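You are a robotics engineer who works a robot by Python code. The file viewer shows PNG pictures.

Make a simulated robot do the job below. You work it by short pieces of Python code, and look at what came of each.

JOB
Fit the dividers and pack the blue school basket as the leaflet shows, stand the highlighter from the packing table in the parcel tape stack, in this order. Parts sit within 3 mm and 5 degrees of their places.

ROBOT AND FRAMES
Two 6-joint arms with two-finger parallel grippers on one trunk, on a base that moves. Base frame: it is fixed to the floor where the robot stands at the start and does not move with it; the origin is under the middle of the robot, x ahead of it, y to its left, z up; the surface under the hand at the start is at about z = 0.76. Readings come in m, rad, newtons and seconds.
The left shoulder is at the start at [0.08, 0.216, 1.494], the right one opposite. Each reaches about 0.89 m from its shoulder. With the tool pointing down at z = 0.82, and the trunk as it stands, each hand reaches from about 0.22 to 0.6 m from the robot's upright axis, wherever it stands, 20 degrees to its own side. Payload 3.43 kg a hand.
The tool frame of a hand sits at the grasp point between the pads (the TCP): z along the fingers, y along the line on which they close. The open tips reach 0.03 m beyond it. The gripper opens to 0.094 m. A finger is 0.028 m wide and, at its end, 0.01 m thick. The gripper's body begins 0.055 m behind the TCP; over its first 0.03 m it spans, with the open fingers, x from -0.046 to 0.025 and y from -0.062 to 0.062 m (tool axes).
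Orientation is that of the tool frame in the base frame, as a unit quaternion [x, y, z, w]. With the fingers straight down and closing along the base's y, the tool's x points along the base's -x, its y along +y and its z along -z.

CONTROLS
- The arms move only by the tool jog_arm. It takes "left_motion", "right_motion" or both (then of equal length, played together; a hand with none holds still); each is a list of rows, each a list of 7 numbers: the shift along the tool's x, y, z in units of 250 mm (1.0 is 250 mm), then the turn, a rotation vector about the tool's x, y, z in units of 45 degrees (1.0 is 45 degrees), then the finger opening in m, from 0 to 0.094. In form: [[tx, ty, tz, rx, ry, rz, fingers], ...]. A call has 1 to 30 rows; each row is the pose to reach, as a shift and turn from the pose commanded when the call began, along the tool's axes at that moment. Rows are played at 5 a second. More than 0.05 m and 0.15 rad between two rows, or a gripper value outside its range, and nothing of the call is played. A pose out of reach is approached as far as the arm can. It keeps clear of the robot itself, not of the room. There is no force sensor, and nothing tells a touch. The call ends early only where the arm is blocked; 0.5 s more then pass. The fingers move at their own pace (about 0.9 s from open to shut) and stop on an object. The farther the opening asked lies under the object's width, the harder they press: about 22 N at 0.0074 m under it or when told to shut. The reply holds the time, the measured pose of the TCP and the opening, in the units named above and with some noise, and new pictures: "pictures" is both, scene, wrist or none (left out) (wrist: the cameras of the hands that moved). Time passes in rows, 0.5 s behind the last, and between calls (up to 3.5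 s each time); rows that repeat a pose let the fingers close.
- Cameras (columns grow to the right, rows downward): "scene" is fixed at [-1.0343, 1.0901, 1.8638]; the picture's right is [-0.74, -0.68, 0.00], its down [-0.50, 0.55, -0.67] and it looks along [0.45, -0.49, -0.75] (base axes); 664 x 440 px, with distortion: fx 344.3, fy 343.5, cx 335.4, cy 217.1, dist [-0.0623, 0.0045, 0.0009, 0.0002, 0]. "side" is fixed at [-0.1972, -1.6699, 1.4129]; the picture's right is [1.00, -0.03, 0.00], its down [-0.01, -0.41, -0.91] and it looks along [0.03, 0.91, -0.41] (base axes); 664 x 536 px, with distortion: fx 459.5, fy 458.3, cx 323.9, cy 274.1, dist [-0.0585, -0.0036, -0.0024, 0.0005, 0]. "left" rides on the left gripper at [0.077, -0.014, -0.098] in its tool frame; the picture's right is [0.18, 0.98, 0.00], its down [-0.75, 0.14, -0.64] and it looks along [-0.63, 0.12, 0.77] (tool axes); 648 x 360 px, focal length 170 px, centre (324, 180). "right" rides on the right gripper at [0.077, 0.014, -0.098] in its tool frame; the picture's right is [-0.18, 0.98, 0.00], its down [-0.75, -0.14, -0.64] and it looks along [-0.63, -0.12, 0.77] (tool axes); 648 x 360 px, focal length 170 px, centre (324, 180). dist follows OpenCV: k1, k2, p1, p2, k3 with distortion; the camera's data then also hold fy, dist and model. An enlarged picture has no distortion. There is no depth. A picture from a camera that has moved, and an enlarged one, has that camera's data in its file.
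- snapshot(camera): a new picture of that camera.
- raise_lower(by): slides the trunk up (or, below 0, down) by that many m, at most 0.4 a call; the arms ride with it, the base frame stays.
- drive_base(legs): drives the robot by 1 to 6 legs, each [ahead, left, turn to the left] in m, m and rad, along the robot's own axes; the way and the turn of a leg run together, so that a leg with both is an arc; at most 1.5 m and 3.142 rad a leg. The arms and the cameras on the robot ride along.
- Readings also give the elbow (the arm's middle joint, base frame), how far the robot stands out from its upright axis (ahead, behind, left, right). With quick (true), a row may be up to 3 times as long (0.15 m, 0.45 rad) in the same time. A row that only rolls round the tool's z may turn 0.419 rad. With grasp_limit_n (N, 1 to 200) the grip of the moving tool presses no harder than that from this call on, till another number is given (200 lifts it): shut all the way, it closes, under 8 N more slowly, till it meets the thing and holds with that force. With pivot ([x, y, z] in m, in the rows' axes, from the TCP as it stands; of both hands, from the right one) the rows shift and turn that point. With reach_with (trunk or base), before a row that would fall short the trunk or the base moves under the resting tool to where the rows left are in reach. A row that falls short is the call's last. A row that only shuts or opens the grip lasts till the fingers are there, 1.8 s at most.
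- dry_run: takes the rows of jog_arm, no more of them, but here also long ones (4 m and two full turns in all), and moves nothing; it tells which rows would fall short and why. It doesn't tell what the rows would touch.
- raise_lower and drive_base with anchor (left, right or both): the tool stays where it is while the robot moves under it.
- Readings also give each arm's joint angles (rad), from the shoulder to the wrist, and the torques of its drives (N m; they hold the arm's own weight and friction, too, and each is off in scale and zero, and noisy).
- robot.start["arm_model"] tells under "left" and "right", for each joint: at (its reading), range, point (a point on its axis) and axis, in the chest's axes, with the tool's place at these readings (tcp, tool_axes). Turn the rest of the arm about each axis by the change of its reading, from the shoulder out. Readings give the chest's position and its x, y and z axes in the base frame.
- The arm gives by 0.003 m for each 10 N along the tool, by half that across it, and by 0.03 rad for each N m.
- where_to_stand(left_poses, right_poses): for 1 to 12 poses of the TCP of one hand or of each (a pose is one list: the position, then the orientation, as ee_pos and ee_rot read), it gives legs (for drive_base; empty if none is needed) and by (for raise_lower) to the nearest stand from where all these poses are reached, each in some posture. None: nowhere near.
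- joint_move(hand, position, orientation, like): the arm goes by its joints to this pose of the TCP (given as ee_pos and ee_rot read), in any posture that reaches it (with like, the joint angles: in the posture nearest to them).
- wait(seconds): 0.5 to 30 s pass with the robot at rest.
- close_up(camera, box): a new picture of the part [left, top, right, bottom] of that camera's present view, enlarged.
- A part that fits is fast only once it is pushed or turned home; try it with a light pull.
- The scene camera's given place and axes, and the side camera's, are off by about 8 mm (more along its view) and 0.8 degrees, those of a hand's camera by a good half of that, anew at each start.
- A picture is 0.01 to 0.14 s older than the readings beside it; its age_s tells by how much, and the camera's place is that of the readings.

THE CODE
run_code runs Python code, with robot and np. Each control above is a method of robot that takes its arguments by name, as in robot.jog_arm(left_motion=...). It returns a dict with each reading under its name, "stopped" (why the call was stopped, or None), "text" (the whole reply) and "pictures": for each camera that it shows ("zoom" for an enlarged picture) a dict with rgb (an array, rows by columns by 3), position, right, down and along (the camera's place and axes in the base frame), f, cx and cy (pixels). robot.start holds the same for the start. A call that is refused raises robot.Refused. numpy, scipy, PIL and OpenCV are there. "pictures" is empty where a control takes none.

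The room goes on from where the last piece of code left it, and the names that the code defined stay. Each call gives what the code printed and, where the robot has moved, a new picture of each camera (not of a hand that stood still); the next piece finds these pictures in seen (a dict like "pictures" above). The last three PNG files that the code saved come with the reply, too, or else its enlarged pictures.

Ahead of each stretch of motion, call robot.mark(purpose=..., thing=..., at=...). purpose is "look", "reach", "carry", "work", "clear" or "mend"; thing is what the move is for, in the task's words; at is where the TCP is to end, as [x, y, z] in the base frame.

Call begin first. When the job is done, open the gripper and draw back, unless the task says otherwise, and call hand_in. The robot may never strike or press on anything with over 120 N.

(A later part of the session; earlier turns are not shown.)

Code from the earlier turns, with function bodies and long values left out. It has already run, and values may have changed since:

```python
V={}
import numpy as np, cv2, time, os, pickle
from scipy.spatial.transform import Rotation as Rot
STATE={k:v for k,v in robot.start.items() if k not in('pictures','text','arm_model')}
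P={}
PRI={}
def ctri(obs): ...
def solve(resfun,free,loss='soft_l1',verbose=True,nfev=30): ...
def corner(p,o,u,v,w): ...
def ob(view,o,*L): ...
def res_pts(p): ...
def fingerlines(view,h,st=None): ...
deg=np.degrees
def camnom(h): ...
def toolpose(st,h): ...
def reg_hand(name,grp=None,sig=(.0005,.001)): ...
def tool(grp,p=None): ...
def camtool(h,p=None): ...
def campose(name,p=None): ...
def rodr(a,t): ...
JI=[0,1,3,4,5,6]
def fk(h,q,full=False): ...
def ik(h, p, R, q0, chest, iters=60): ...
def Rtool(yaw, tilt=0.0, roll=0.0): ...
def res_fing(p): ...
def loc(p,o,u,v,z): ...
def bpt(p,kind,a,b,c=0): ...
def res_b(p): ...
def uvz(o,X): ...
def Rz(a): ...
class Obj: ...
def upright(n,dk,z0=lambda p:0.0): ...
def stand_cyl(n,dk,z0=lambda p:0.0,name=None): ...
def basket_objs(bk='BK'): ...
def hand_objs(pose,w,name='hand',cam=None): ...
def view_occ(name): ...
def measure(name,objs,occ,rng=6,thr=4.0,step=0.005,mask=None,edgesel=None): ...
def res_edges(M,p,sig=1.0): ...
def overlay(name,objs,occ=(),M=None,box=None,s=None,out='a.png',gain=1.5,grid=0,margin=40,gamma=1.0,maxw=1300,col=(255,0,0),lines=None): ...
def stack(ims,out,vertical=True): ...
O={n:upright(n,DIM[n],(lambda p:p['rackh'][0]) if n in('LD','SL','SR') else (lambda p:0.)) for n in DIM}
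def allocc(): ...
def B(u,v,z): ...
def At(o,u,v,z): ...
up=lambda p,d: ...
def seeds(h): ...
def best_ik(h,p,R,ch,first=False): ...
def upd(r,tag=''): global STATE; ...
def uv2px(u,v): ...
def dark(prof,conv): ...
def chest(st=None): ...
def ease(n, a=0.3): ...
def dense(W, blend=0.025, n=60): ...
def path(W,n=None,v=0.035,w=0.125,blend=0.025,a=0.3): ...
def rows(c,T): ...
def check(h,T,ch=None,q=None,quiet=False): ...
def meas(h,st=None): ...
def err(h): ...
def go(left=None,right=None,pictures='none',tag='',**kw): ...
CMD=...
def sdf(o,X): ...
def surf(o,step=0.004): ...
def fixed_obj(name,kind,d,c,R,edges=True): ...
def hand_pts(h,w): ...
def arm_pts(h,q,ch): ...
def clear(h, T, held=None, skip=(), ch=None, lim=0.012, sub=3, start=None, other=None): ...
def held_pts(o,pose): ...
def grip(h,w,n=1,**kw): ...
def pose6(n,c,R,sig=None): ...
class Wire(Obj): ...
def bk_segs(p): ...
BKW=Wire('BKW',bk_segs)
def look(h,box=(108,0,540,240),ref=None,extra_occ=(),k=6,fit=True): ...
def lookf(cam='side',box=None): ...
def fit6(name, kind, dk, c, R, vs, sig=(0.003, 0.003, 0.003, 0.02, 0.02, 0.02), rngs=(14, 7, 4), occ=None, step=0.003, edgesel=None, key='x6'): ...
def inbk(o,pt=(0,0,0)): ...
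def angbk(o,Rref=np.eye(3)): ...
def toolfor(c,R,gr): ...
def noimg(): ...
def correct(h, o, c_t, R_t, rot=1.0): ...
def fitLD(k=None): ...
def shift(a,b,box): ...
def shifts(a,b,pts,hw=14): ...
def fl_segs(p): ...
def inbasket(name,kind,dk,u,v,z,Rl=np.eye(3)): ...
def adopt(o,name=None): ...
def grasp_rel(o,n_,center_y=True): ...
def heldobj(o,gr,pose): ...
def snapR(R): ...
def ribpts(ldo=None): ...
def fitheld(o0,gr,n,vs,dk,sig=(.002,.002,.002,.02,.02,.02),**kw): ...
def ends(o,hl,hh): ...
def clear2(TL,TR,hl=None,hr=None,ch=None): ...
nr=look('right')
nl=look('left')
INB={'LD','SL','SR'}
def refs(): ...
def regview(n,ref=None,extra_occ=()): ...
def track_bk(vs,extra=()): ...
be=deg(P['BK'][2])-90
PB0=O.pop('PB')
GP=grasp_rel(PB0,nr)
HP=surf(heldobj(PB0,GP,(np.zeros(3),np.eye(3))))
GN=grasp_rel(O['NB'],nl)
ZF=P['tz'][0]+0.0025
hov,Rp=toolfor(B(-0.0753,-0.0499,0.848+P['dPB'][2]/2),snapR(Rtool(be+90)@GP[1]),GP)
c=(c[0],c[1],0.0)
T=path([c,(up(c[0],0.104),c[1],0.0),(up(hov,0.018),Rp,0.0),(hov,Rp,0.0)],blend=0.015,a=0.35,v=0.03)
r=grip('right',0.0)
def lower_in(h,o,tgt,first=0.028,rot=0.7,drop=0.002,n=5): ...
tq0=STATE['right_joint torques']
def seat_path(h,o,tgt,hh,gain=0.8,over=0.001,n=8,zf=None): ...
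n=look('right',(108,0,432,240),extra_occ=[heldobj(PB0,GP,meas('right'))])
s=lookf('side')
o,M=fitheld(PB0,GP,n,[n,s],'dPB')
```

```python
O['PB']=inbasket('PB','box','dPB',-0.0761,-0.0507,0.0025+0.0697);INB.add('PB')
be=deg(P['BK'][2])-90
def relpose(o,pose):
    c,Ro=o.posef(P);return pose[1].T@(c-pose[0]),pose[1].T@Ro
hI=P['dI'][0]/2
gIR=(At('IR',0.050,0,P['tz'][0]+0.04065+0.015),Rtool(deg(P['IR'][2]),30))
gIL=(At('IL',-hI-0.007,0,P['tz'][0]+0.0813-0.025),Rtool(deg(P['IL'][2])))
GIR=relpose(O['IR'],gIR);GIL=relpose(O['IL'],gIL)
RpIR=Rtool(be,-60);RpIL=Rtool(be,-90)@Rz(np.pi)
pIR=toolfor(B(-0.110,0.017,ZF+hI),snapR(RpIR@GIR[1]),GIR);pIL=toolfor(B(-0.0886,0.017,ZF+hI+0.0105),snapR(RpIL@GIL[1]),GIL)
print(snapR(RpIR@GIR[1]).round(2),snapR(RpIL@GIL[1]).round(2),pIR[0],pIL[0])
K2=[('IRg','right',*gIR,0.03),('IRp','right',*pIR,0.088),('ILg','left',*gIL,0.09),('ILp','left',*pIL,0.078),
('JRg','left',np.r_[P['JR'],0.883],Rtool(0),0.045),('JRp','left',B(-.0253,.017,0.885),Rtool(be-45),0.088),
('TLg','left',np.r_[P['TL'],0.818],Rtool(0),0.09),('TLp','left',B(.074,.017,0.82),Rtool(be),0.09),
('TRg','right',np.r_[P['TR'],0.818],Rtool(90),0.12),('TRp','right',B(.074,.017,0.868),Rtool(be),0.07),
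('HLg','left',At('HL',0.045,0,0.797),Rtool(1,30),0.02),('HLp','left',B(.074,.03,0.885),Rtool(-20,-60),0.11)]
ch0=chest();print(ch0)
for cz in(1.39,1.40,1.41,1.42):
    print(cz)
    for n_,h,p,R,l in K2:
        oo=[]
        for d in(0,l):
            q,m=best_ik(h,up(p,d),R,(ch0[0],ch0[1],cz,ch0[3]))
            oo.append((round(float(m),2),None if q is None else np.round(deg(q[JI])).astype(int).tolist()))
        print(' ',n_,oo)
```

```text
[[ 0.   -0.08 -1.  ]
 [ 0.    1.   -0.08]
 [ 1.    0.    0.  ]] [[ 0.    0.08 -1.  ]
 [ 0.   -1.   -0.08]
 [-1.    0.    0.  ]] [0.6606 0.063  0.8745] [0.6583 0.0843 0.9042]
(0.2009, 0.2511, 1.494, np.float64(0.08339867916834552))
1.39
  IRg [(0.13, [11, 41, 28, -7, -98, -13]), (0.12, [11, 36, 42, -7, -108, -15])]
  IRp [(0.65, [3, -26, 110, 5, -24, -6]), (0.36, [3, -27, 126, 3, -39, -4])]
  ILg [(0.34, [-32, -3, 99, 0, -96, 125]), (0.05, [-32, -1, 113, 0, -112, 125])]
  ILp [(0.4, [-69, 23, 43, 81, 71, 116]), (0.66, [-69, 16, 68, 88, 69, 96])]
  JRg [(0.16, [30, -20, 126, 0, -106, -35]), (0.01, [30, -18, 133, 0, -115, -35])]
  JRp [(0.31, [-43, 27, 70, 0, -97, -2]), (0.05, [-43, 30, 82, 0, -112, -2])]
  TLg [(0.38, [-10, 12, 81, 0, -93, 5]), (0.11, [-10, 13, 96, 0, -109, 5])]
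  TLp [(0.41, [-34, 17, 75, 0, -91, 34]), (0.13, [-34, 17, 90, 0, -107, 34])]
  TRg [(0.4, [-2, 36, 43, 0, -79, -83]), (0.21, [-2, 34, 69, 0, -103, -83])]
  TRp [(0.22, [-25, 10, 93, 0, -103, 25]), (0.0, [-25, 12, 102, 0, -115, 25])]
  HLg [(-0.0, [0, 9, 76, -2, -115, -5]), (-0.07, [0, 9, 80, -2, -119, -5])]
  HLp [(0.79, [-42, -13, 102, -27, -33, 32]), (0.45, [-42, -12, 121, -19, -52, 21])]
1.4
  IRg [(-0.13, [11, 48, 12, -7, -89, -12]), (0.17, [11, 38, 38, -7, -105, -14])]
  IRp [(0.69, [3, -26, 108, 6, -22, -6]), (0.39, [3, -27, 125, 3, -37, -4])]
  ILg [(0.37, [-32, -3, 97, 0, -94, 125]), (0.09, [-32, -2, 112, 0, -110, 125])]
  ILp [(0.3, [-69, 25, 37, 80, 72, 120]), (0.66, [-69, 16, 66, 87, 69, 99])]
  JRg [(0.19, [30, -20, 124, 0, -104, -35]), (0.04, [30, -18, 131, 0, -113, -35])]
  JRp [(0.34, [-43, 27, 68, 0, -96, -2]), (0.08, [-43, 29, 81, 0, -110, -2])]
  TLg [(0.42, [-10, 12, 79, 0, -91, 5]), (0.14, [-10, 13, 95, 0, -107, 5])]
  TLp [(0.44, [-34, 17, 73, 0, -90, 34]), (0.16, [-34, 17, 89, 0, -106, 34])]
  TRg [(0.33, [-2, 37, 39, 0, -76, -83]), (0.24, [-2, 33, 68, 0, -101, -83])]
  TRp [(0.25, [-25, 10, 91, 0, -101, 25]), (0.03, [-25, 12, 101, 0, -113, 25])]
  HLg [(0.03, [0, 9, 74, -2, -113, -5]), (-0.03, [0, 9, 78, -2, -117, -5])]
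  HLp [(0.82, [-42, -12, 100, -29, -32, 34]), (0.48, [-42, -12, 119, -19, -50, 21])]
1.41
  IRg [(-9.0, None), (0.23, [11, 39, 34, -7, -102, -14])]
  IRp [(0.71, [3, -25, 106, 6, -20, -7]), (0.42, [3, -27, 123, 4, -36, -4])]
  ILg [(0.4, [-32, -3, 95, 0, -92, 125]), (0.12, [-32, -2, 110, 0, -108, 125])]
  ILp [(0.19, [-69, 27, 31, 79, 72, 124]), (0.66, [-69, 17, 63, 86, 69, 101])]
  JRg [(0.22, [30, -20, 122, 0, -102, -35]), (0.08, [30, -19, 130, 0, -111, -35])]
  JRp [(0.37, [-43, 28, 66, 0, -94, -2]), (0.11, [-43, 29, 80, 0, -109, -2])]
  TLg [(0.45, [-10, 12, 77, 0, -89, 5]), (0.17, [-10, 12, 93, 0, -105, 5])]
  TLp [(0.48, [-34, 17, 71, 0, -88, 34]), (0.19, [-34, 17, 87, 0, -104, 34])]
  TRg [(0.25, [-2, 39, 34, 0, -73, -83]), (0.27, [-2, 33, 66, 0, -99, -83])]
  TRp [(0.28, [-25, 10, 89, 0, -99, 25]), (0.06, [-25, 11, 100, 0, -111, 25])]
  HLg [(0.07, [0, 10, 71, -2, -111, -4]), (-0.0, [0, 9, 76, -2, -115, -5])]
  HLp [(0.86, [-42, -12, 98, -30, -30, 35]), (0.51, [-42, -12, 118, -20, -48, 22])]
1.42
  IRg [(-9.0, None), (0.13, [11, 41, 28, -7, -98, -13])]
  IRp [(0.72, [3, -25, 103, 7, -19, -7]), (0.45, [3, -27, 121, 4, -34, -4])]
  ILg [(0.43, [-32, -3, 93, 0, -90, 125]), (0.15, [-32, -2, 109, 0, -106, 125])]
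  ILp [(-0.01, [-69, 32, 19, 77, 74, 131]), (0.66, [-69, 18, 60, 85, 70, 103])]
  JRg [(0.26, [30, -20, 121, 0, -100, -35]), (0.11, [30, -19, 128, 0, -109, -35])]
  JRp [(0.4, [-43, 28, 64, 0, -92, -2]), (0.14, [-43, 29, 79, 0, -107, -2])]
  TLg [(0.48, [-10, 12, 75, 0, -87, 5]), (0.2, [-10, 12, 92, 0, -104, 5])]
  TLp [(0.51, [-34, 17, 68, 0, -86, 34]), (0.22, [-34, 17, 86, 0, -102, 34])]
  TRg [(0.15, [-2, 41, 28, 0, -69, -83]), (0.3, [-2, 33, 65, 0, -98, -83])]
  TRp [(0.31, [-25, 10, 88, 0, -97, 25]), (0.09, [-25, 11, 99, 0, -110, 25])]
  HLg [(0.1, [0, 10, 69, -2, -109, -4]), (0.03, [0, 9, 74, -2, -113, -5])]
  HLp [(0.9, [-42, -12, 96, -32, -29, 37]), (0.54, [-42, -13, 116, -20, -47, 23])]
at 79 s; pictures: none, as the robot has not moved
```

```python
DZ=0.108
c=CMD['right'];stR=(c[0],c[1],0.046)
wR=(up(gIR[0],DZ),gIR[1],0.038)
NB0=O.pop('NB');HP=surf(heldobj(NB0,GN,(np.zeros(3),np.eye(3))))
hN=P['dNB'][2]/2
hov,Rp=toolfor(B(0.0424+0.005,-0.0499,0.848+hN),snapR(Rtool(be+90)@GN[1]),GN)
c=CMD['left'];cL=(c[0],c[1],0.0)
W=[cL,(up(cL[0],0.055),Rtool(deg(P['NB'][2])),0.0),(np.array([0.675,0.44,0.972]),Rtool(50),0.0),(hov+[-0.003,0.035,0.008],Rp,0.0),(hov,Rp,0.0)]
TL_=path(W,blend=0.025,a=0.3,v=0.032,w=0.11)
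TR_=path([stR,(up(stR[0],0.062),stR[1],0.046),(wR[0]+[0,0.02,0.02],Rtool(25,20),0.04),wR],blend=0.02,a=0.3)
clear('left',TL_,held=HP,start=cL,other=wR,lim=0.02);clear('right',TR_,start=stR,lim=0.02);clear2(TL_,TR_,hl=HP)
```

```text
left 19 rows; joint margin 0.22 ik err 0.0000 max step 0.18 end [-32  29  62   0 -91 122]
   {('held', 'table'): (3.1, 0.3), ('held', 'LD'): (6.2, 19.0), ('held', 'SL'): (8.9, 19.0), ('held', 'we'): (13.6, 19.0), ('held', 're'): (13.6, 19.0), ('held', 'wl'): (13.8, 19.0), ('held', 'rl'): (13.8, 19.0), ('held', 'PB'): (9.1, 19.0)}
right 16 rows; joint margin 0.17 ik err 0.0000 max step 0.15 end [  11   40   30   -7 -100  -14]
   {('finger', 'PB'): (9.4, 2.3)}
between the arms, mm: [321, 321, 321, 321, 321, 321, 307, 282, 260, 238, 216, 196, 177, 159, 141, 125, 104, 88, 78]
at 79 s; pictures: none, as the robot has not moved
```

```python
robot.mark(purpose='clear',thing='felt pens',at=up(stR[0],0.062).tolist())
r=go(right=[stR],left=[cL],tag='grips')
assert 0.023<r['left_width']<0.027
robot.mark(purpose='carry',thing='notebooks',at=up(hov,ZF-0.848).tolist())
tqa=r['left_joint torques']
l1=(up(cL[0],0.018),cL[1],0.0);r1=(up(stR[0],0.058),stR[1],0.046)
go(left=path([cL,l1],n=4,a=0.5),right=path([stR,r1],n=4,a=0.5),tag='NB lift');print(tqa,STATE['left_joint torques'])
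n=look('left',(216,0,432,240),extra_occ=[heldobj(NB0,GN,meas('left'))])
o,M=fitheld(NB0,GN,n,[n],'dNB')
overlay(n,[o],allocc()+[o],M,out='a.png',gain=1.3);
```

```text
left t 80.3 pos [0.637, 0.5894, 0.874] err [-1.6 -1.2 -0.8] [2.  6.  1.8] w 0.0256 chest z 1.4934
right t 80.3 pos [0.7403, 0.1039, 0.888] err [ 0.3  1.5 -0.9] [-0.1 -3.3 -0.3] w 0.0466 chest z 1.4934
>> left joints allow a turn about the tool's z of: [2.618, -3.316]
>> right joints allow a turn about the tool's z of: [4.538, -1.396]
left t 81.4 pos [0.6372, 0.5912, 0.8919] err [-1.4  0.6 -0.9] [2.  6.  1.8] w 0.0256 chest z 1.4937
right t 81.4 pos [0.7401, 0.1024, 0.9476] err [0.1 0.  0.7] [-0.1 -3.3 -0.3] w 0.0466 chest z 1.4937
>> left joints allow a turn about the tool's z of: [2.618, -3.316]
>> right joints allow a turn about the tool's z of: [4.538, -1.396]
[-0.64, 11.17, 0.46, 8.59, 0.18, 0.19, 0.11] [-0.31, 12.99, 0.41, 8.91, 0.08, -0.06, 0.04]
L48 cam-vs-ee [ 1.  -0.4 -0.5] [-1.5 -0.1 -0.1]
L48 pts 45 med px 0.39 vw [ 0.3 -0.1  0.1 -0.2 -0.2  0.1] tool-cmd [-0.5  0.3 -1.1] [1.1 5.7 1.9]
NB [('L48', 78, 0.21)] shift [ 0.1 -0.7  2.7 -7.5  0.1 -1.6] sd [0.  0.2 0.2 3.7 0.7 1. ]
  in tool [-0.6 -0.7 60.4] was [-0.5  0.  63.1] centre uvz [417.4  13.2  71.5] ang [-0.    0.37 -5.01]
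at 81 s; pictures: scene, right, left, side, a.png
```

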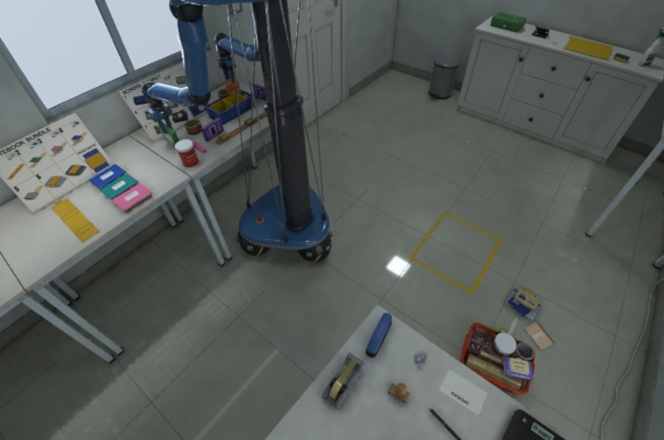

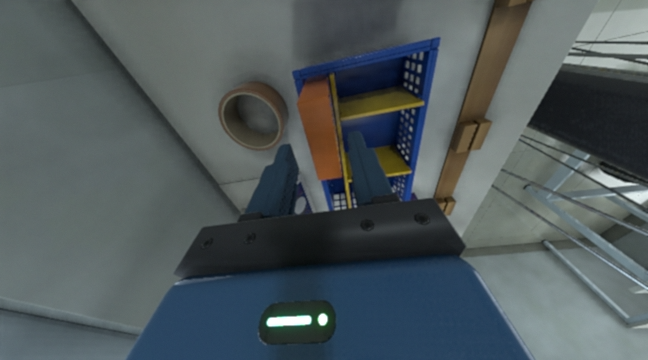

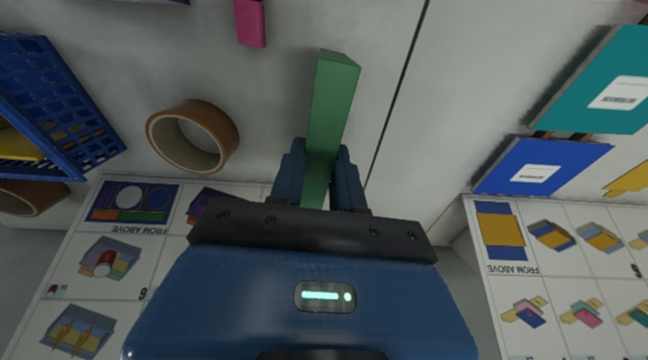

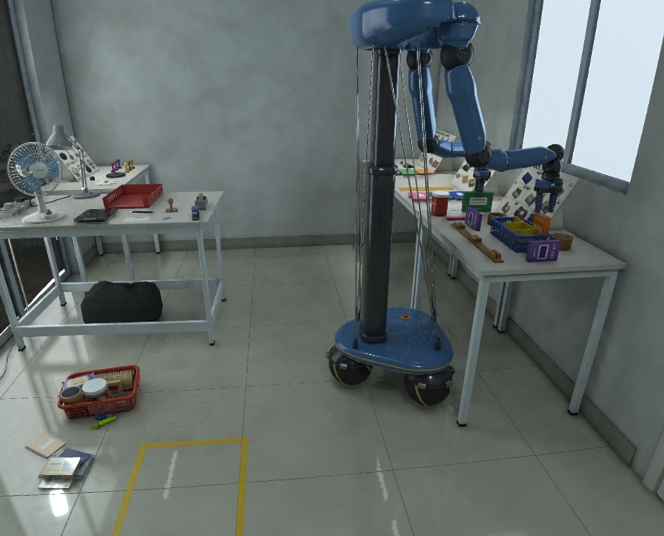

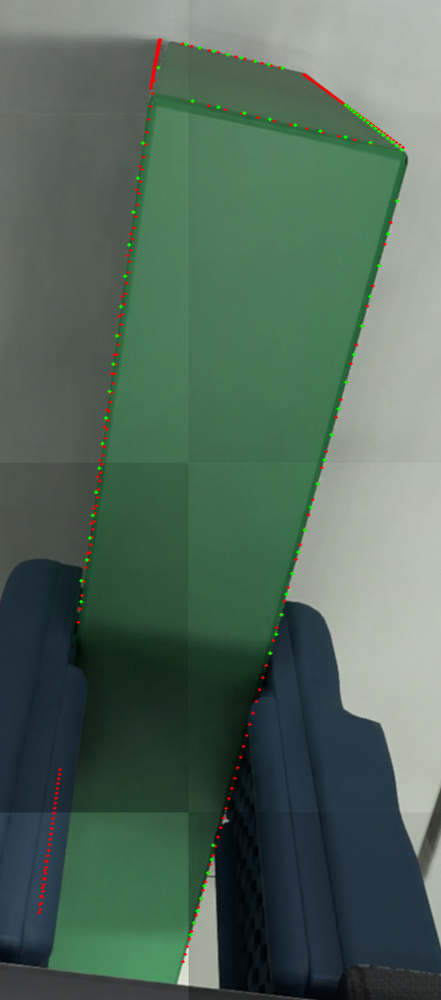

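```python
P['dNB'][1]=0.0259
W=[CMD['left'],(up(cL[0],0.06),Rtool(deg(P['NB'][2])),0.0),(np.array([0.675,0.44,0.972]),Rtool(50),0.0),(hov+[-0.003,0.035,0.008],Rp,0.0),(hov,Rp,0.0)]
TL_=path(W,blend=0.025,a=0.3,v=0.032,w=0.11)
TR_=path([CMD['right'],(wR[0]+[0,0.03,0.022],Rtool(30,18),0.04),wR],blend=0.02,a=0.3)
clear('left',TL_,held=HP,other=wR,lim=0.015);clear('right',TR_,lim=0.015);clear2(TL_,TR_,hl=HP)
go(left=TL_,right=TR_,tag='NB carry')
n=look('left',extra_occ=[heldobj(NB0,GN,meas('left'))]);s=lookf('side');nr=look('right',(108,0,648,240),extra_occ=[heldobj(NB0,GN,meas('left'))])
hobj=heldobj(NB0,GN,tool(n))
M=track_bk([n,nr,s],extra=[hobj])
oP,MP=fit6('PB','box','dPB',*O['PB'].posef(P),[n,nr,s],sig=(.002,.002,.0003,.003,.003,.02),occ=allocc()+[hobj]);ends(oP,.0407,.0697)
o,M=fitheld(NB0,GN,n,[n,nr,s],'dNB');ends(o,.07375,hN)
overlay(n,[o,oP,O['LD'],BKW],allocc()+[o],M,box=(500,0,2100,1400),out='a.png',gain=2)
overlay(s,[o,oP,O['LD'],BKW],allocc()+[o],M+MP,out='b.png');
```

```text
left 19 rows; joint margin 0.21 ik err 0.0000 max step 0.18 end [-32  29  64   0 -92 122]
   {('held', 'LD'): (6.2, 19.0), ('held', 'SL'): (8.9, 19.0), ('held', 'PB'): (9.1, 19.0), ('held', 'we'): (13.6, 19.0), ('held', 're'): (13.6, 19.0), ('held', 'wl'): (13.8, 19.0), ('held', 'rl'): (13.8, 19.0)}
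right 14 rows; joint margin 0.17 ik err 0.0000 max step 0.15 end [  11   39   33   -7 -101  -14]
   {('finger', 'PB'): (13.3, 6.0)}
between the arms, mm: [321, 321, 321, 321, 321, 321, 309, 286, 266, 246, 226, 207, 188, 169, 144, 124, 103, 87, 78]
left t 85.8 pos [0.729, 0.2255, 0.9637] err [-1.  -0.7  0.5] [ 0.5  0.3 -0.1] w 0.0256 chest z 1.4937
right t 85.8 pos [0.743, -0.034, 0.9221] err [ 0.3  0.4 -1.4] [-0.7  1.3  3. ] w 0.0381 chest z 1.4937
>> left joints allow a turn about the tool's z of: [5.061, -0.873]
>> right joints allow a turn about the tool's z of: [3.142, -2.618]
L49 cam-vs-ee [ 1.8  0.1 -0.5] [-2.   1.5  1.8]
L49 pts 165 med px 0.36 vw [ 0.8 -0.1  0.7  0.3  1.6  1. ] tool-cmd [ 0.6 -0.7  0.9] [-0.2  2.7  1.8]
R51 cam-vs-ee [-0.2  0.5  0.4] [-0.5 -0.2 -0.6]
R51 pts 181 med px 0.78 vw [ 1.1 -0.6  0.7  0.8 -0.9 -0. ] tool-cmd [ 1.3  0.  -0.5] [-0.2  0.3  2.6]
BK [ 683.7  174.5 1647.3] moved [-0.2 -0.7 -1.3] sd [0.1 0.1 0.5] [('L49', 72, 0.2), ('R51', 92, 0.36), ('S50', 177, 0.23)]
PB [('L49', 27, 0.87), ('R51', 189, 0.73), ('S50', 112, 0.28)] shift [ 1.   0.2  0.5  0.  -7.5  5.1] sd [0.1 0.  0.1 0.5 0.7 0.6]
  bottom end [-115.3  -50.8    2.7] top [-116.3  -50.8  142.1]
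  bottom end [-33.9 -50.3   3.3] top [-34.9 -50.3 142.7]
NB [('L49', 83, 0.63), ('R51', 78, 0.14), ('S50', 189, 0.34)] shift [ 0.4  0.4  0.3 10.1  2.5 -2.2] sd [0.  0.  0.1 0.4 0.9 0.5]
  in tool [-0.9  0.4 62.8] was [-0.5  0.  63.1] centre uvz [ 47.8 -49.9 141.7] ang [0.68 0.2  0.03]
  bottom end [-26.1 -49.3  89.8] top [-25.7 -50.6 194. ]
  bottom end [121.4 -49.2  89.3] top [121.8 -50.5 193.5]
at 86 s; pictures: scene, right, left, side, a.png, b.png
```

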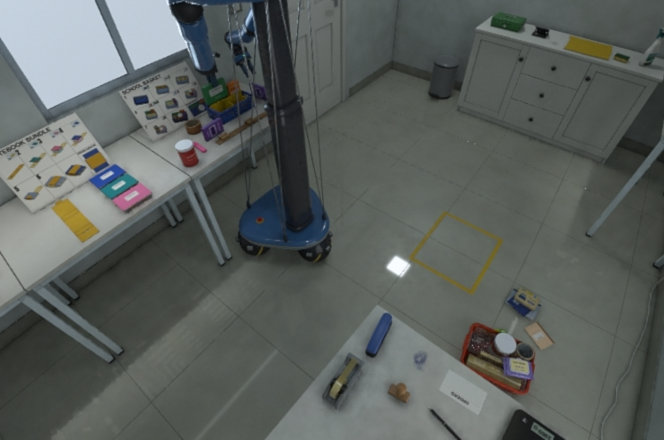

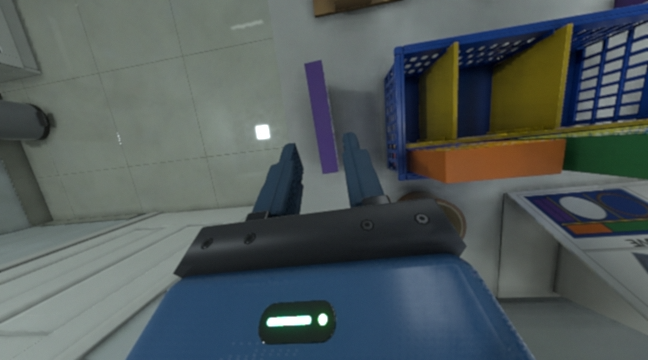

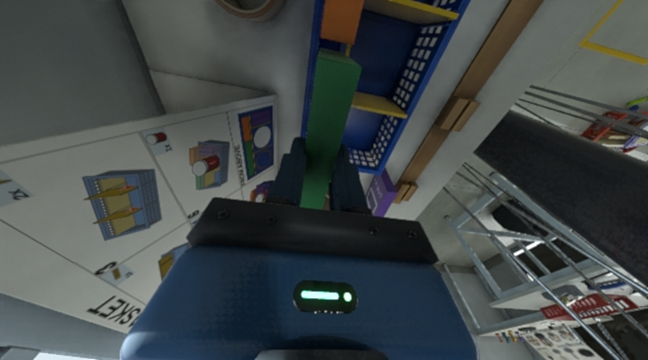

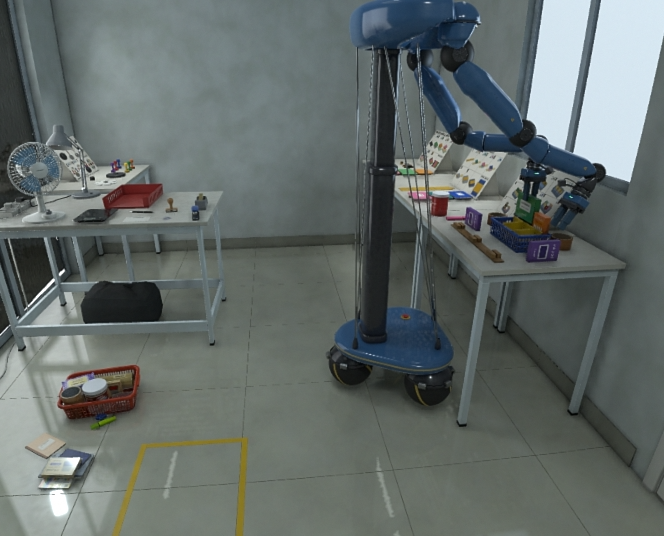

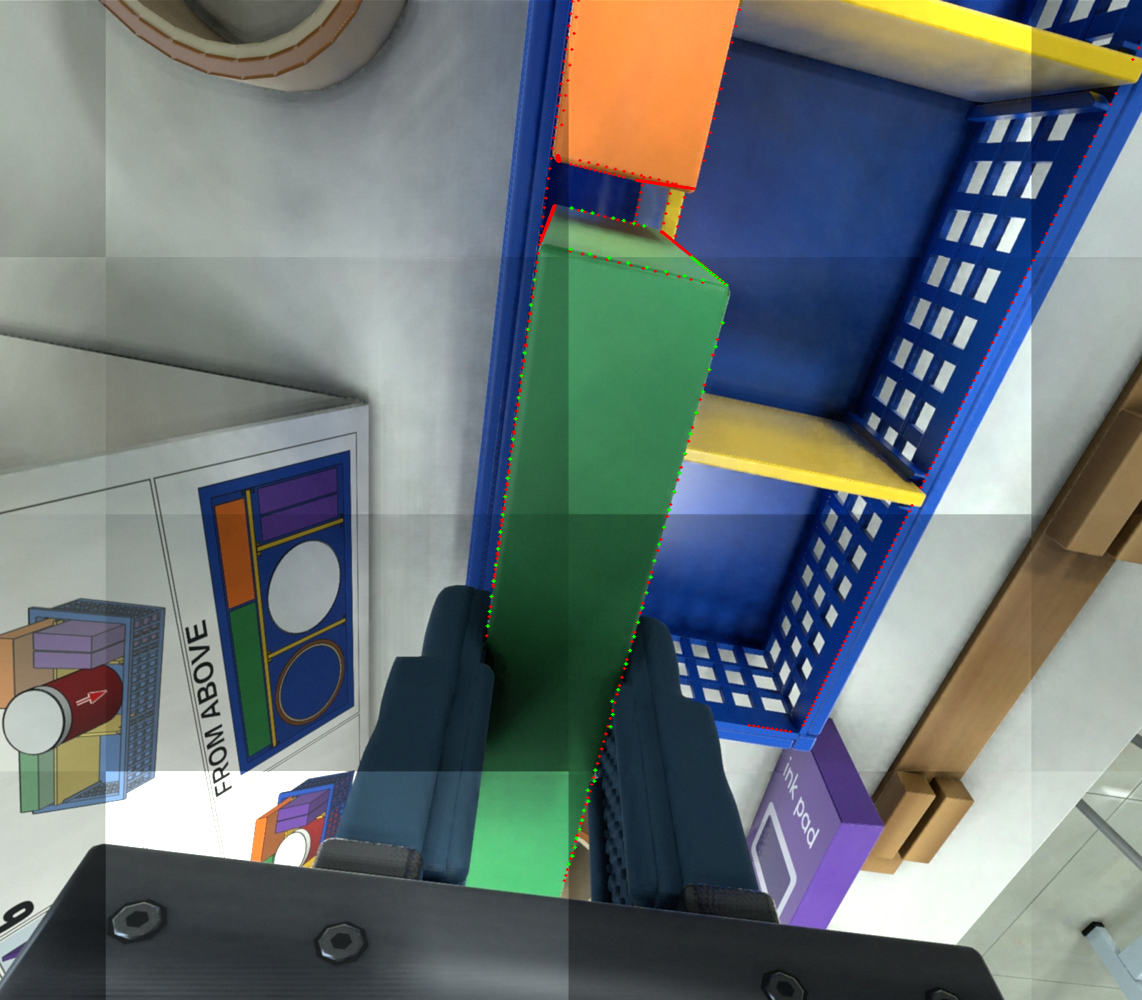

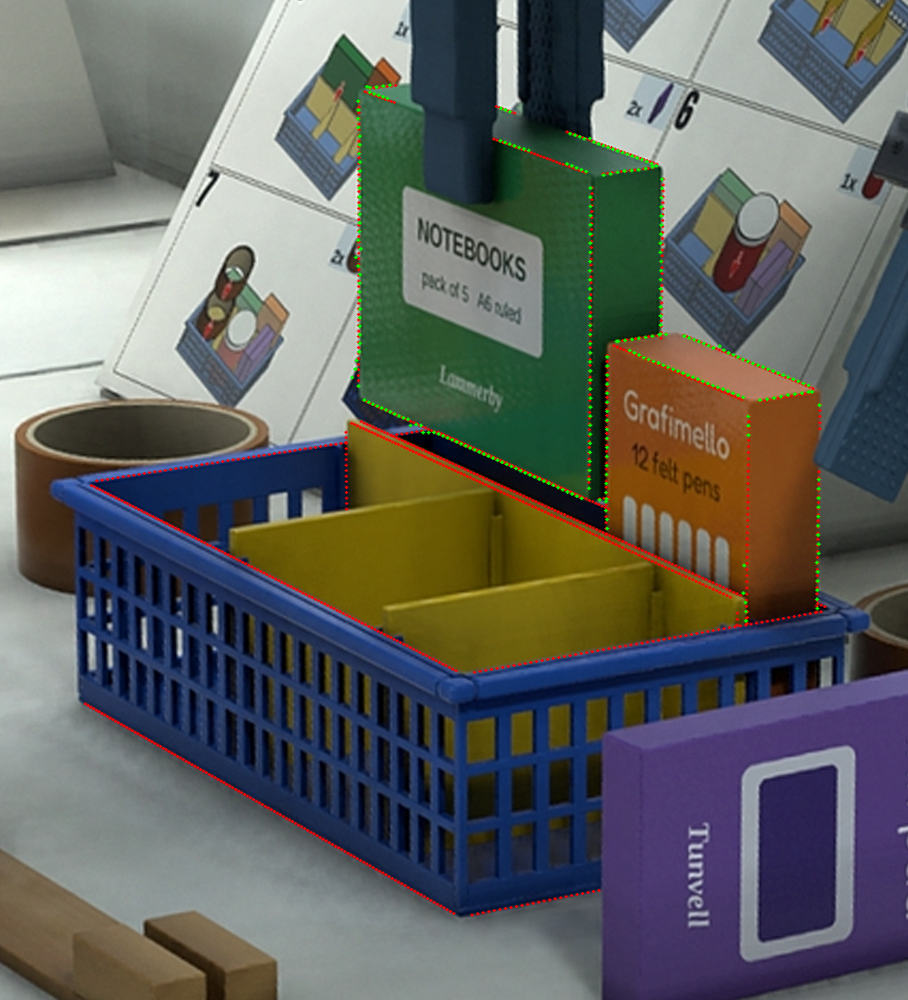

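```python
O['PB']=inbasket('PB','box','dPB',-0.0754,-0.0505,0.0025+0.0697)
tq0=STATE['left_joint torques']
T=lower_in('left',o,(0.0422,-0.0501),first=0.026,drop=0.001)
go(left=T,tag='NB enter');print(tq0,STATE['left_joint torques'])
n=look('left',(216,0,432,240),extra_occ=[heldobj(NB0,GN,meas('left'))]);s=lookf('side')
o,M=fitheld(NB0,GN,n,[n,s],'dNB');ends(o,.07375,hN)
stack([overlay(n,[o,O['PB'],BKW],allocc()+[o],M,box=(400,0,1100,1000),out=None,gain=2),overlay(s,[o,O['PB'],BKW],allocc()+[o],M,out=None,maxw=900)],'a.png',False);
```

```text
trim [ 0.1 -5.8 -1. ] [ 3.  -8.1 -0.4]
left t 87.4 pos [0.7302, 0.2215, 0.9368] err [0.1 1.1 0.6] [2.  1.5 0.4] w 0.0256 chest z 1.4937
>> left joints allow a turn about the tool's z of: [5.061, -0.873]
[-0.28, 19.65, 0.29, 9.36, 0.16, 0.04, 0.06] [-0.59, 19.61, 0.39, 9.45, 0.12, -0.03, 0.09]
L52 cam-vs-ee [ 0.7 -0.7 -1.4] [-0.2  2.5  0.8]
L52 pts 137 med px 0.51 vw [-0.4 -0.   0.5  0.1  1.2  1. ] tool-cmd [0.1 0.8 0.4] [2.  3.9 1.8]
NB [('L52', 117, 0.44), ('S53', 118, 1.23)] shift [  0.1  -0.7   0.3 -14.2   9.2   1.4] sd [0.  0.  0.1 0.6 1.1 0.8]
  in tool [-0.6 -0.7 62.8] was [-0.5  0.  63.1] centre uvz [ 43.5 -50.9 114. ] ang [-1.07  0.26  0.23]
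  bottom end [-30.5 -52.2  62.2] top [-30.  -50.2 166.4]
  bottom end [117.  -51.6  61.5] top [117.5 -49.7 165.8]
at 87 s; pictures: scene, left, side, a.png
```

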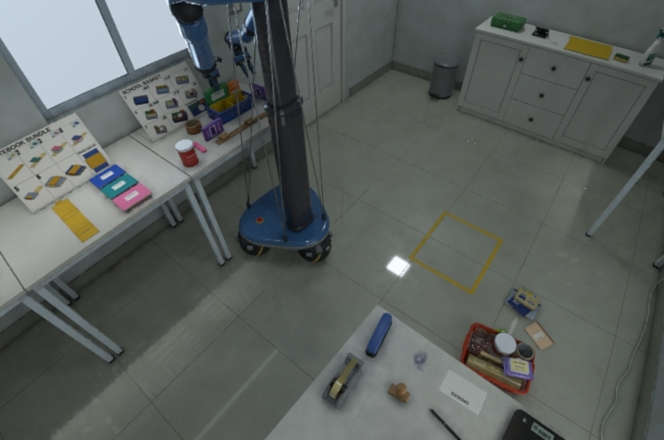

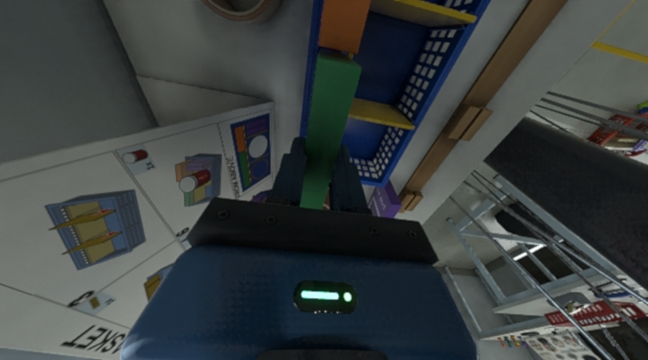

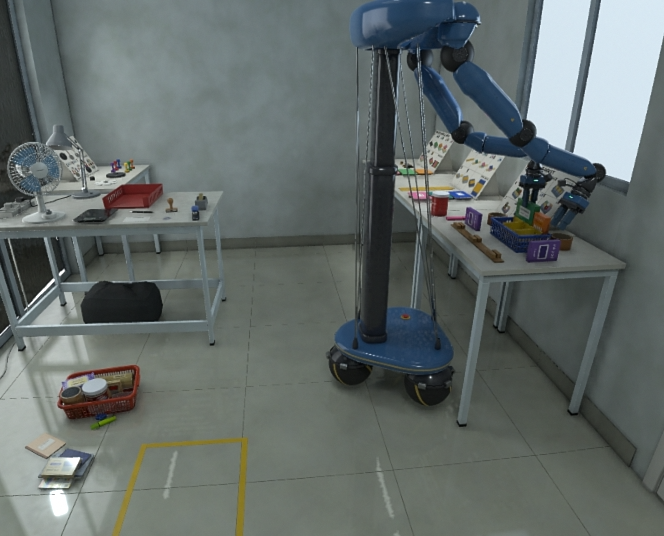

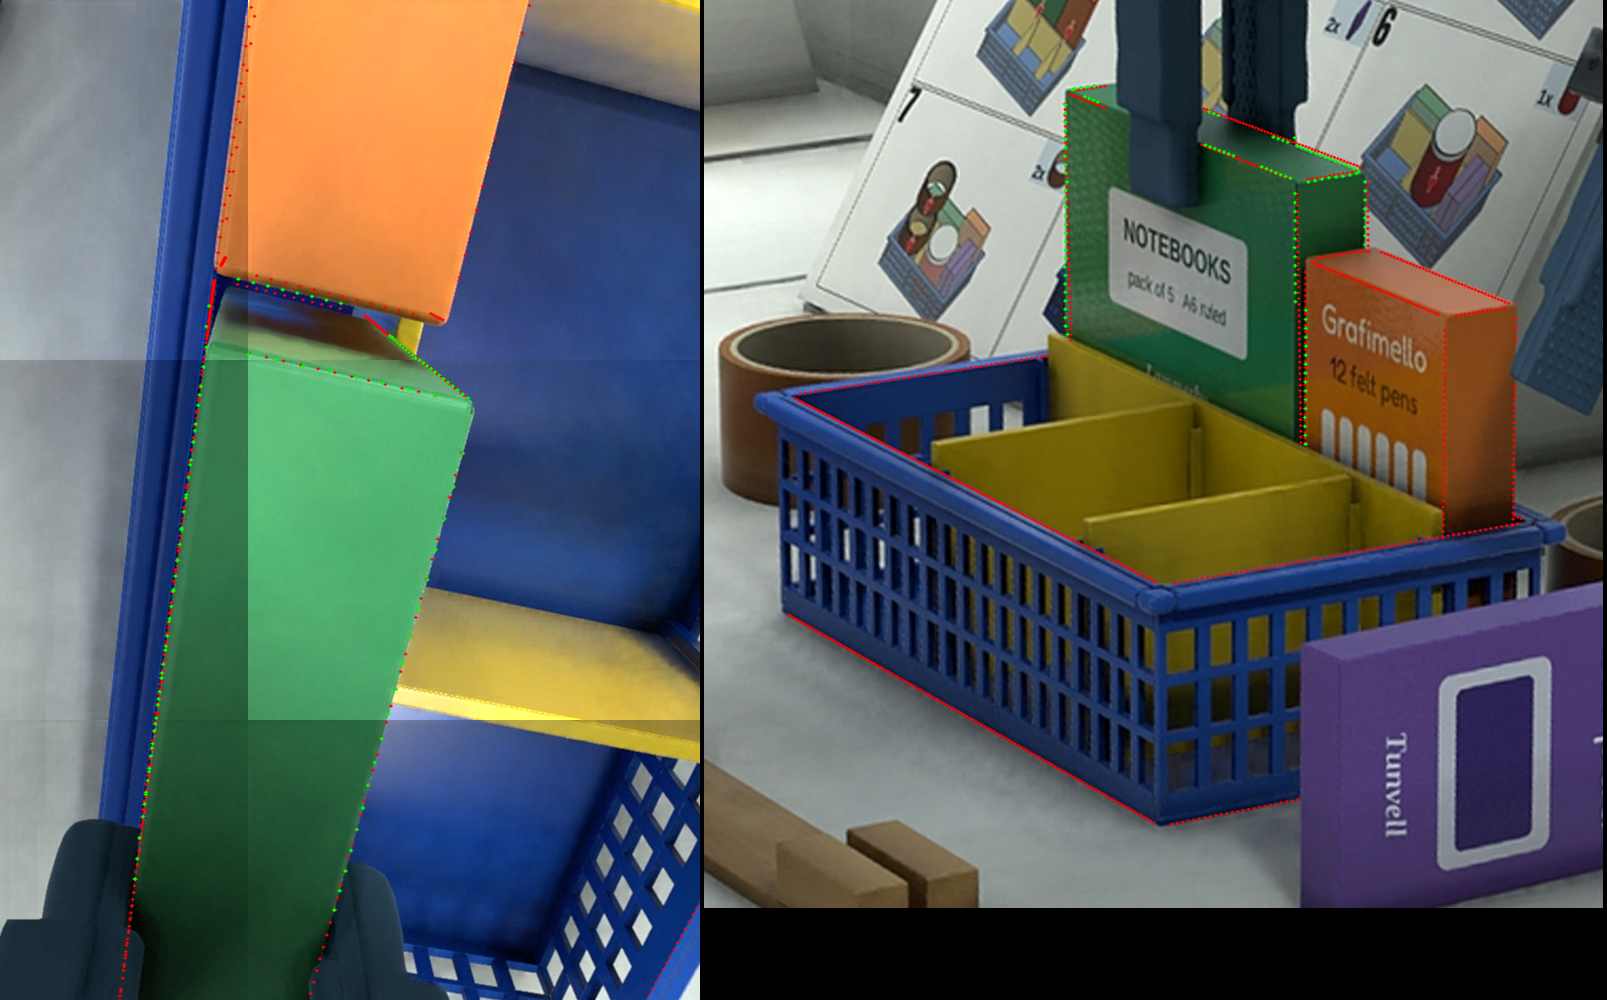

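```python
oh,_=fitheld(NB0,GN,'L49',['L49','R51','S50'],'dNB');GN2=relpose(oh,tool('L49'))
o=heldobj(NB0,GN2,tool(n));ends(o,.07375,hN)
o,M=fitheld(NB0,GN2,n,[n,s],'dNB',sig=(.0005,.0005,.0005,.002,.002,.002),rngs=(4,3));ends(o,.07375,hN)
go(left=seat_path('left',o,(0.0423,-0.0499),hN,over=0.0005),tag='NB seat');print(STATE['left_joint torques'])
n=look('left',(216,0,432,240),extra_occ=[heldobj(NB0,GN2,meas('left'))]);s=lookf('side');nr=look('right',(324,0,648,240),extra_occ=[heldobj(NB0,GN2,meas('left'))])
M=track_bk([n,nr,s],extra=[heldobj(NB0,GN2,tool(n))])
o,M=fitheld(NB0,GN2,n,[n,nr,s],'dNB',sig=(.001,.001,.001,.004,.004,.004),rngs=(6,3));ends(o,.07375,hN)
stack([overlay(n,[o,O['PB'],BKW],allocc()+[o],M,box=(400,0,1100,1000),out=None,gain=2),overlay(s,[o,O['PB'],BKW],allocc()+[o],M,out=None,maxw=900)],'a.png',False);
```

```text
NB [('L49', 83, 0.63), ('R51', 78, 0.14), ('S50', 189, 0.34)] shift [ 0.4  0.4  0.3 10.1  2.5 -2.2] sd [0.  0.  0.1 0.4 0.9 0.5]
  in tool [-0.9  0.4 62.8] was [-0.5  0.  63.1] centre uvz [ 47.8 -49.9 141.7] ang [0.68 0.2  0.03]
  bottom end [-29.8 -49.6  61.7] top [-30.  -50.1 166. ]
  bottom end [117.7 -49.5  62. ] top [117.5 -50.1 166.3]
NB [('L52', 76, 0.48), ('S53', 118, 0.3)] shift [ 0.   0.  -0.   0.6  1.3  0.9] sd [0.  0.1 0.1 1.5 0.6 0.7]
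  in tool [-1.   0.4 62.8] was [-0.9  0.4 62.8] centre uvz [ 43.8 -49.8 114. ] ang [ 0.36 -0.05  0.08]
  bottom end [-29.9 -49.5  61.8] top [-30.  -50.2 166.1]
  bottom end [117.6 -49.3  61.9] top [117.5 -50.  166.2]
seat move [  0.2  -1.2 -59.9]
left t 89.2 pos [0.7286, 0.2191, 0.8777] err [-1.7 -0.1  1.4] [-0.8  1.4  0.4] w 0.0256 chest z 1.4938
>> left joints allow a turn about the tool's z of: [5.061, -0.873]
[-0.79, 18.27, 0.49, 7.67, -0.09, 0.0, 0.09]
L54 cam-vs-ee [ 0.9 -0.5 -0.8] [-0.2  1.4  1.5]
L54 pts 48 med px 0.11 vw [-0.   0.2  0.5  0.5  0.2  0. ] tool-cmd [-1.3 -0.2  1.5] [-0.5  2.3  1.1]
R56 cam-vs-ee [-0.2  0.5  0.4] [-0.6 -0.6 -0.6]
R56 pts 144 med px 0.31 vw [ 0.8 -0.9 -0.5  1.3 -0.4 -0.6] tool-cmd [ 0.6 -0.2 -1.4] [0.3 0.6 2.1]
BK [ 683.8  174.4 1647.7] moved [ 0.  -0.1  0.3] sd [0.1 0.1 0.7] [('L54', 30, 0.12), ('R56', 92, 0.3), ('S55', 153, 0.23)]
NB [('L54', 51, 0.75), ('R56', 39, 0.97), ('S55', 57, 0.21)] shift [-0.2  0.   0.1 -1.3 -0.1  0.8] sd [0.1 0.1 0.1 2.2 2.1 0.8]
  in tool [-0.8  0.4 62.6] was [-0.9  0.4 62.8] centre uvz [ 41.5 -48.6  55.3] ang [0.17 0.02 0.02]
  bottom end [-32.3 -48.4   3.2] top [-32.2 -48.8 107.5]
  bottom end [115.2 -48.4   3.2] top [115.3 -48.7 107.4]
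at 89 s; pictures: scene, left, side, a.png
```

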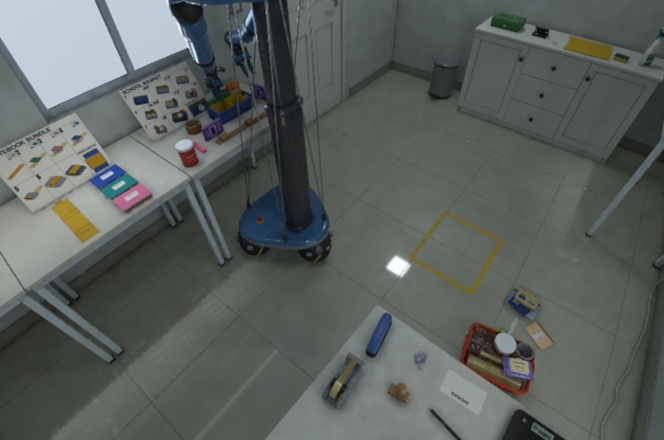

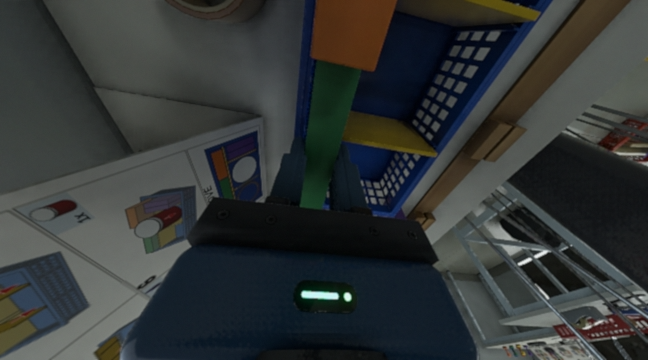

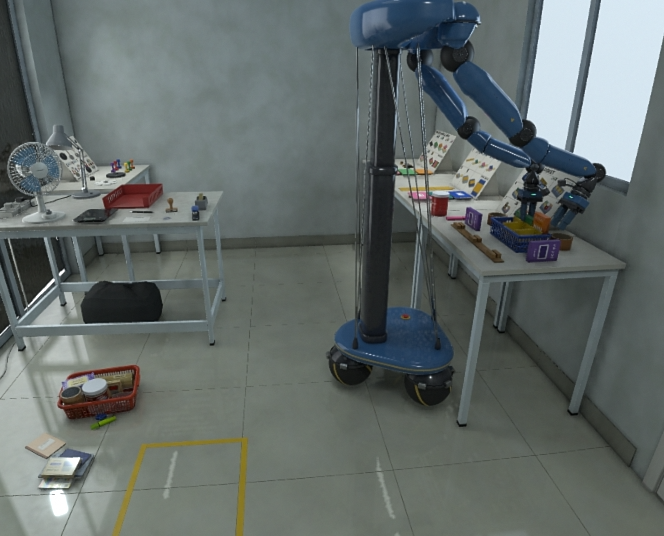

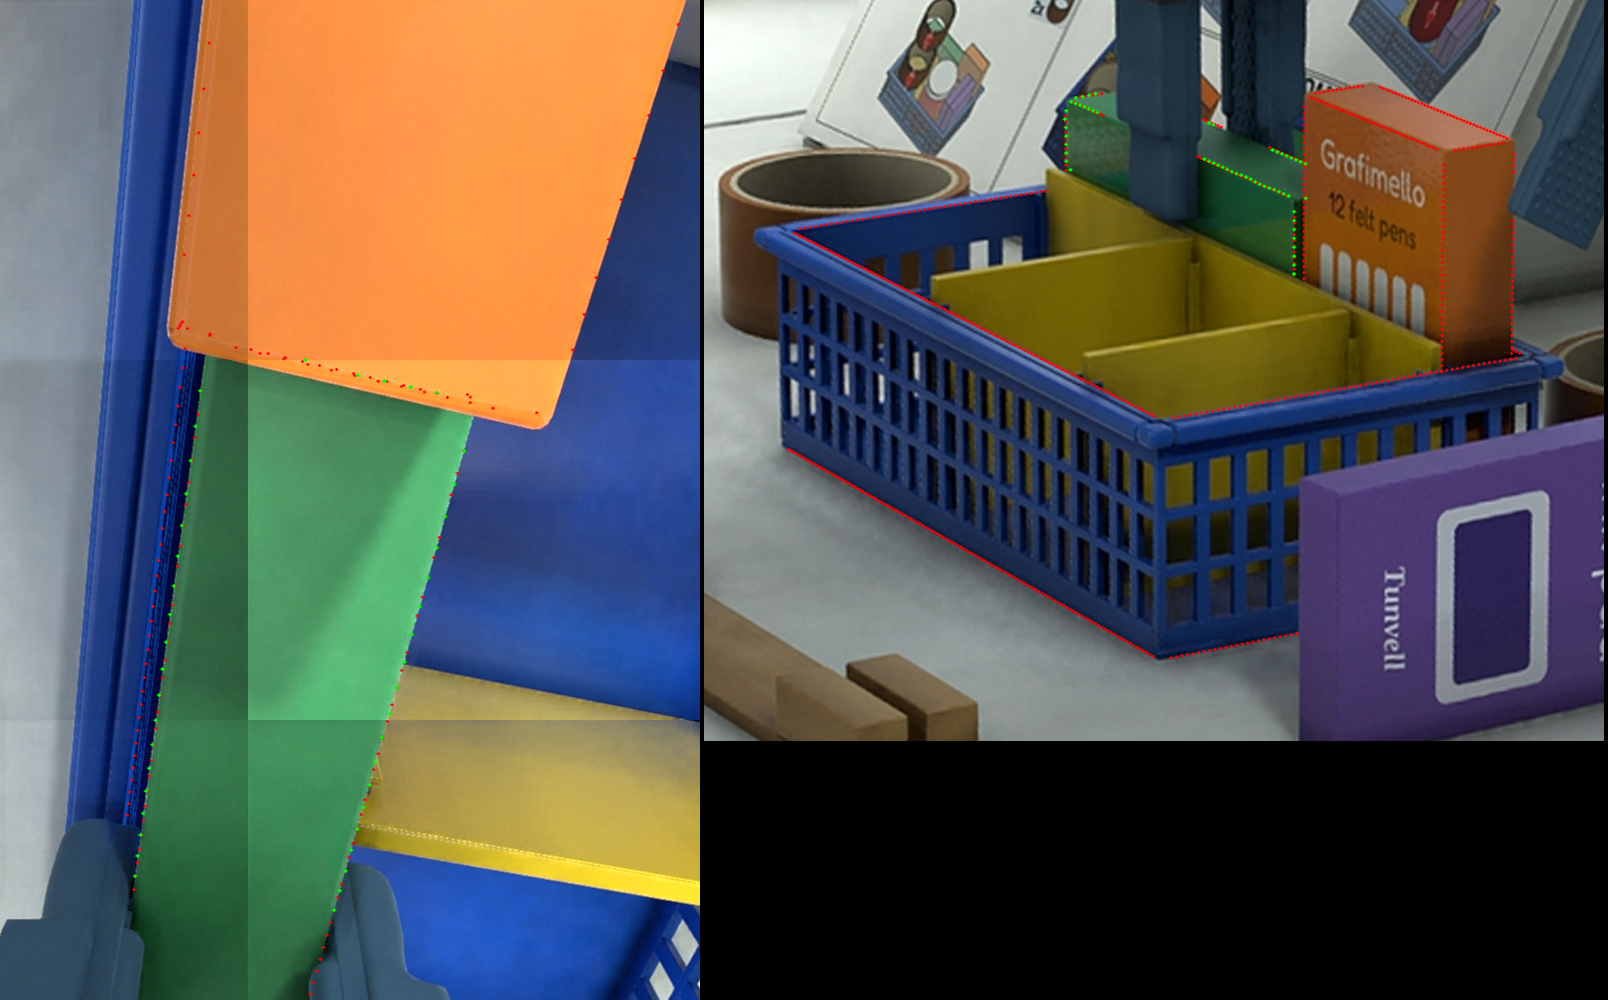

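```python
O['NB']=inbasket('NB','box','dNB',0.0415,-0.0485,0.0025+hN);INB.add('NB')
c=CMD['left'];stL=(c[0],c[1],0.042)
wL=(up(gIL[0],DZ)+[0.0007,0.0003,0],gIL[1],0.036)
T=path([stL,(up(stL[0],0.045),stL[1],0.042),wL],blend=0.02)
clear('left',T,start=stL,lim=0.02)
robot.mark(purpose='clear',thing='notebooks',at=up(stL[0],0.045).tolist())
grip('left',0.042)
robot.mark(purpose='reach',thing='ink pads',at=gIL[0].tolist())
go(left=T,tag='IL wait')
nl=look('left',(0,0,540,240));s=lookf('side')
M=track_bk([nl,s])
oN,MN=fit6('NB','box','dNB',*O['NB'].posef(P),[nl,s],sig=(.002,.002,.0003,.003,.003,.02),rngs=(8,4));ends(oN,.07375,hN)
for k,n_,g_ in(('IL',nl,GIL),('IR',nr,GIR)):
    t,R=tool(n_);print(k,'in tool after lowering',(relpose(O[k],(up(t,-DZ),R))[0]*1000).round(1),'plan',(g_[0]*1000).round(1),Rot.from_matrix(relpose(O[k],(t,R))[1]@g_[1].T).as_rotvec()*1000)
for h in('left','right'):
    c=CMD[h];ch=chest()
    print(h);clear(h,[(up(c[0],-DZ*f),c[1],c[2]) for f in(.33,.66,1.0)],ch=(ch[0],ch[1],ch[2]-DZ,ch[3]),lim=0.03)
overlay(nl,list(O.values())+[BKW],allocc(),out='a.png');
```

```text
left 8 rows; joint margin 0.32 ik err 0.0000 max step 0.21 end [-31  -3 100   0 -96 124]
   {('finger', 'LD'): (9.0, 0.3), ('finger', 'SL'): (8.6, 0.3), ('finger', 'NB'): (6.4, 1.0), ('finger', 'wl'): (17.3, 0.3), ('finger', 'rl'): (16.9, 0.3)}
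left t 90.0 pos [0.7297, 0.2187, 0.8743] err [-0.6 -0.5 -2. ] [-0.8  1.4  0.4] w 0.0416 chest z 1.4937
>> left joints allow a turn about the tool's z of: [5.061, -0.873]
left t 92.3 pos [0.5661, 0.3178, 0.925] err [ 1.2 -1.5  0.9] [ 2.6  3.  -1.3] w 0.0356 chest z 1.4939
>> left joints allow a turn about the tool's z of: [5.061, -0.698]
L57 cam-vs-ee [-0.3 -1.2 -0.9] [-1.6  0.2  0.8]
L57 pts 345 med px 0.46 vw [-0.3  0.7  0.3  3.8  0.  -1.2] tool-cmd [ 0.7 -1.4  0.7] [ 5.6  3.1 -2.1]
BK [ 683.7  175.  1647.8] moved [-0.1  0.6  0.1] sd [0.1 0.1 0.9] [('L57', 50, 0.42), ('S58', 153, 0.27)]
NB [('L57', 33, 0.66), ('S58', 110, 0.34)] shift [-0.3 -0.1  0.7 -2.  -0.1  4.2] sd [0.1 0.2 0.1 2.4 2.1 2.4]
  bottom end [-32.6 -49.1   3.2] top [-32.6 -48.8 107.5]
  bottom end [114.9 -48.4   3.2] top [114.9 -48.2 107.5]
IL in tool after lowering [-69.8   1.4  16.7] plan [-69.2  -0.   15.7] [ 2.1478  3.4228 -2.8855]
IR in tool after lowering [37.1  0.4 37. ] plan [35.8 -0.  38. ] [-0.4941 -0.6746  2.313 ]
left
left 3 rows; joint margin 0.10 ik err 0.0000 max step 0.22 end [-32  -3 100   0 -96 125]
   {('finger', 'IL'): (7.5, 2.3), ('finger', 'rl'): (8.5, 2.7), ('finger', 're'): (10.2, 2.7), ('finger', 'wl'): (14.5, 2.7), ('finger', 'we'): (15.2, 2.7), ('finger', 'table'): (25.6, 3.0)}
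right
right 3 rows; joint margin -0.07 ik err 0.0000 max step 0.43 end [  11   39   32   -7 -101  -14]
   {('finger', 'IR'): (9.2, 2.3), ('finger', 'table'): (21.8, 3.0), ('body', 'IR'): (26.8, 3.0)}
at 92 s; pictures: scene, left, side, a.png
```

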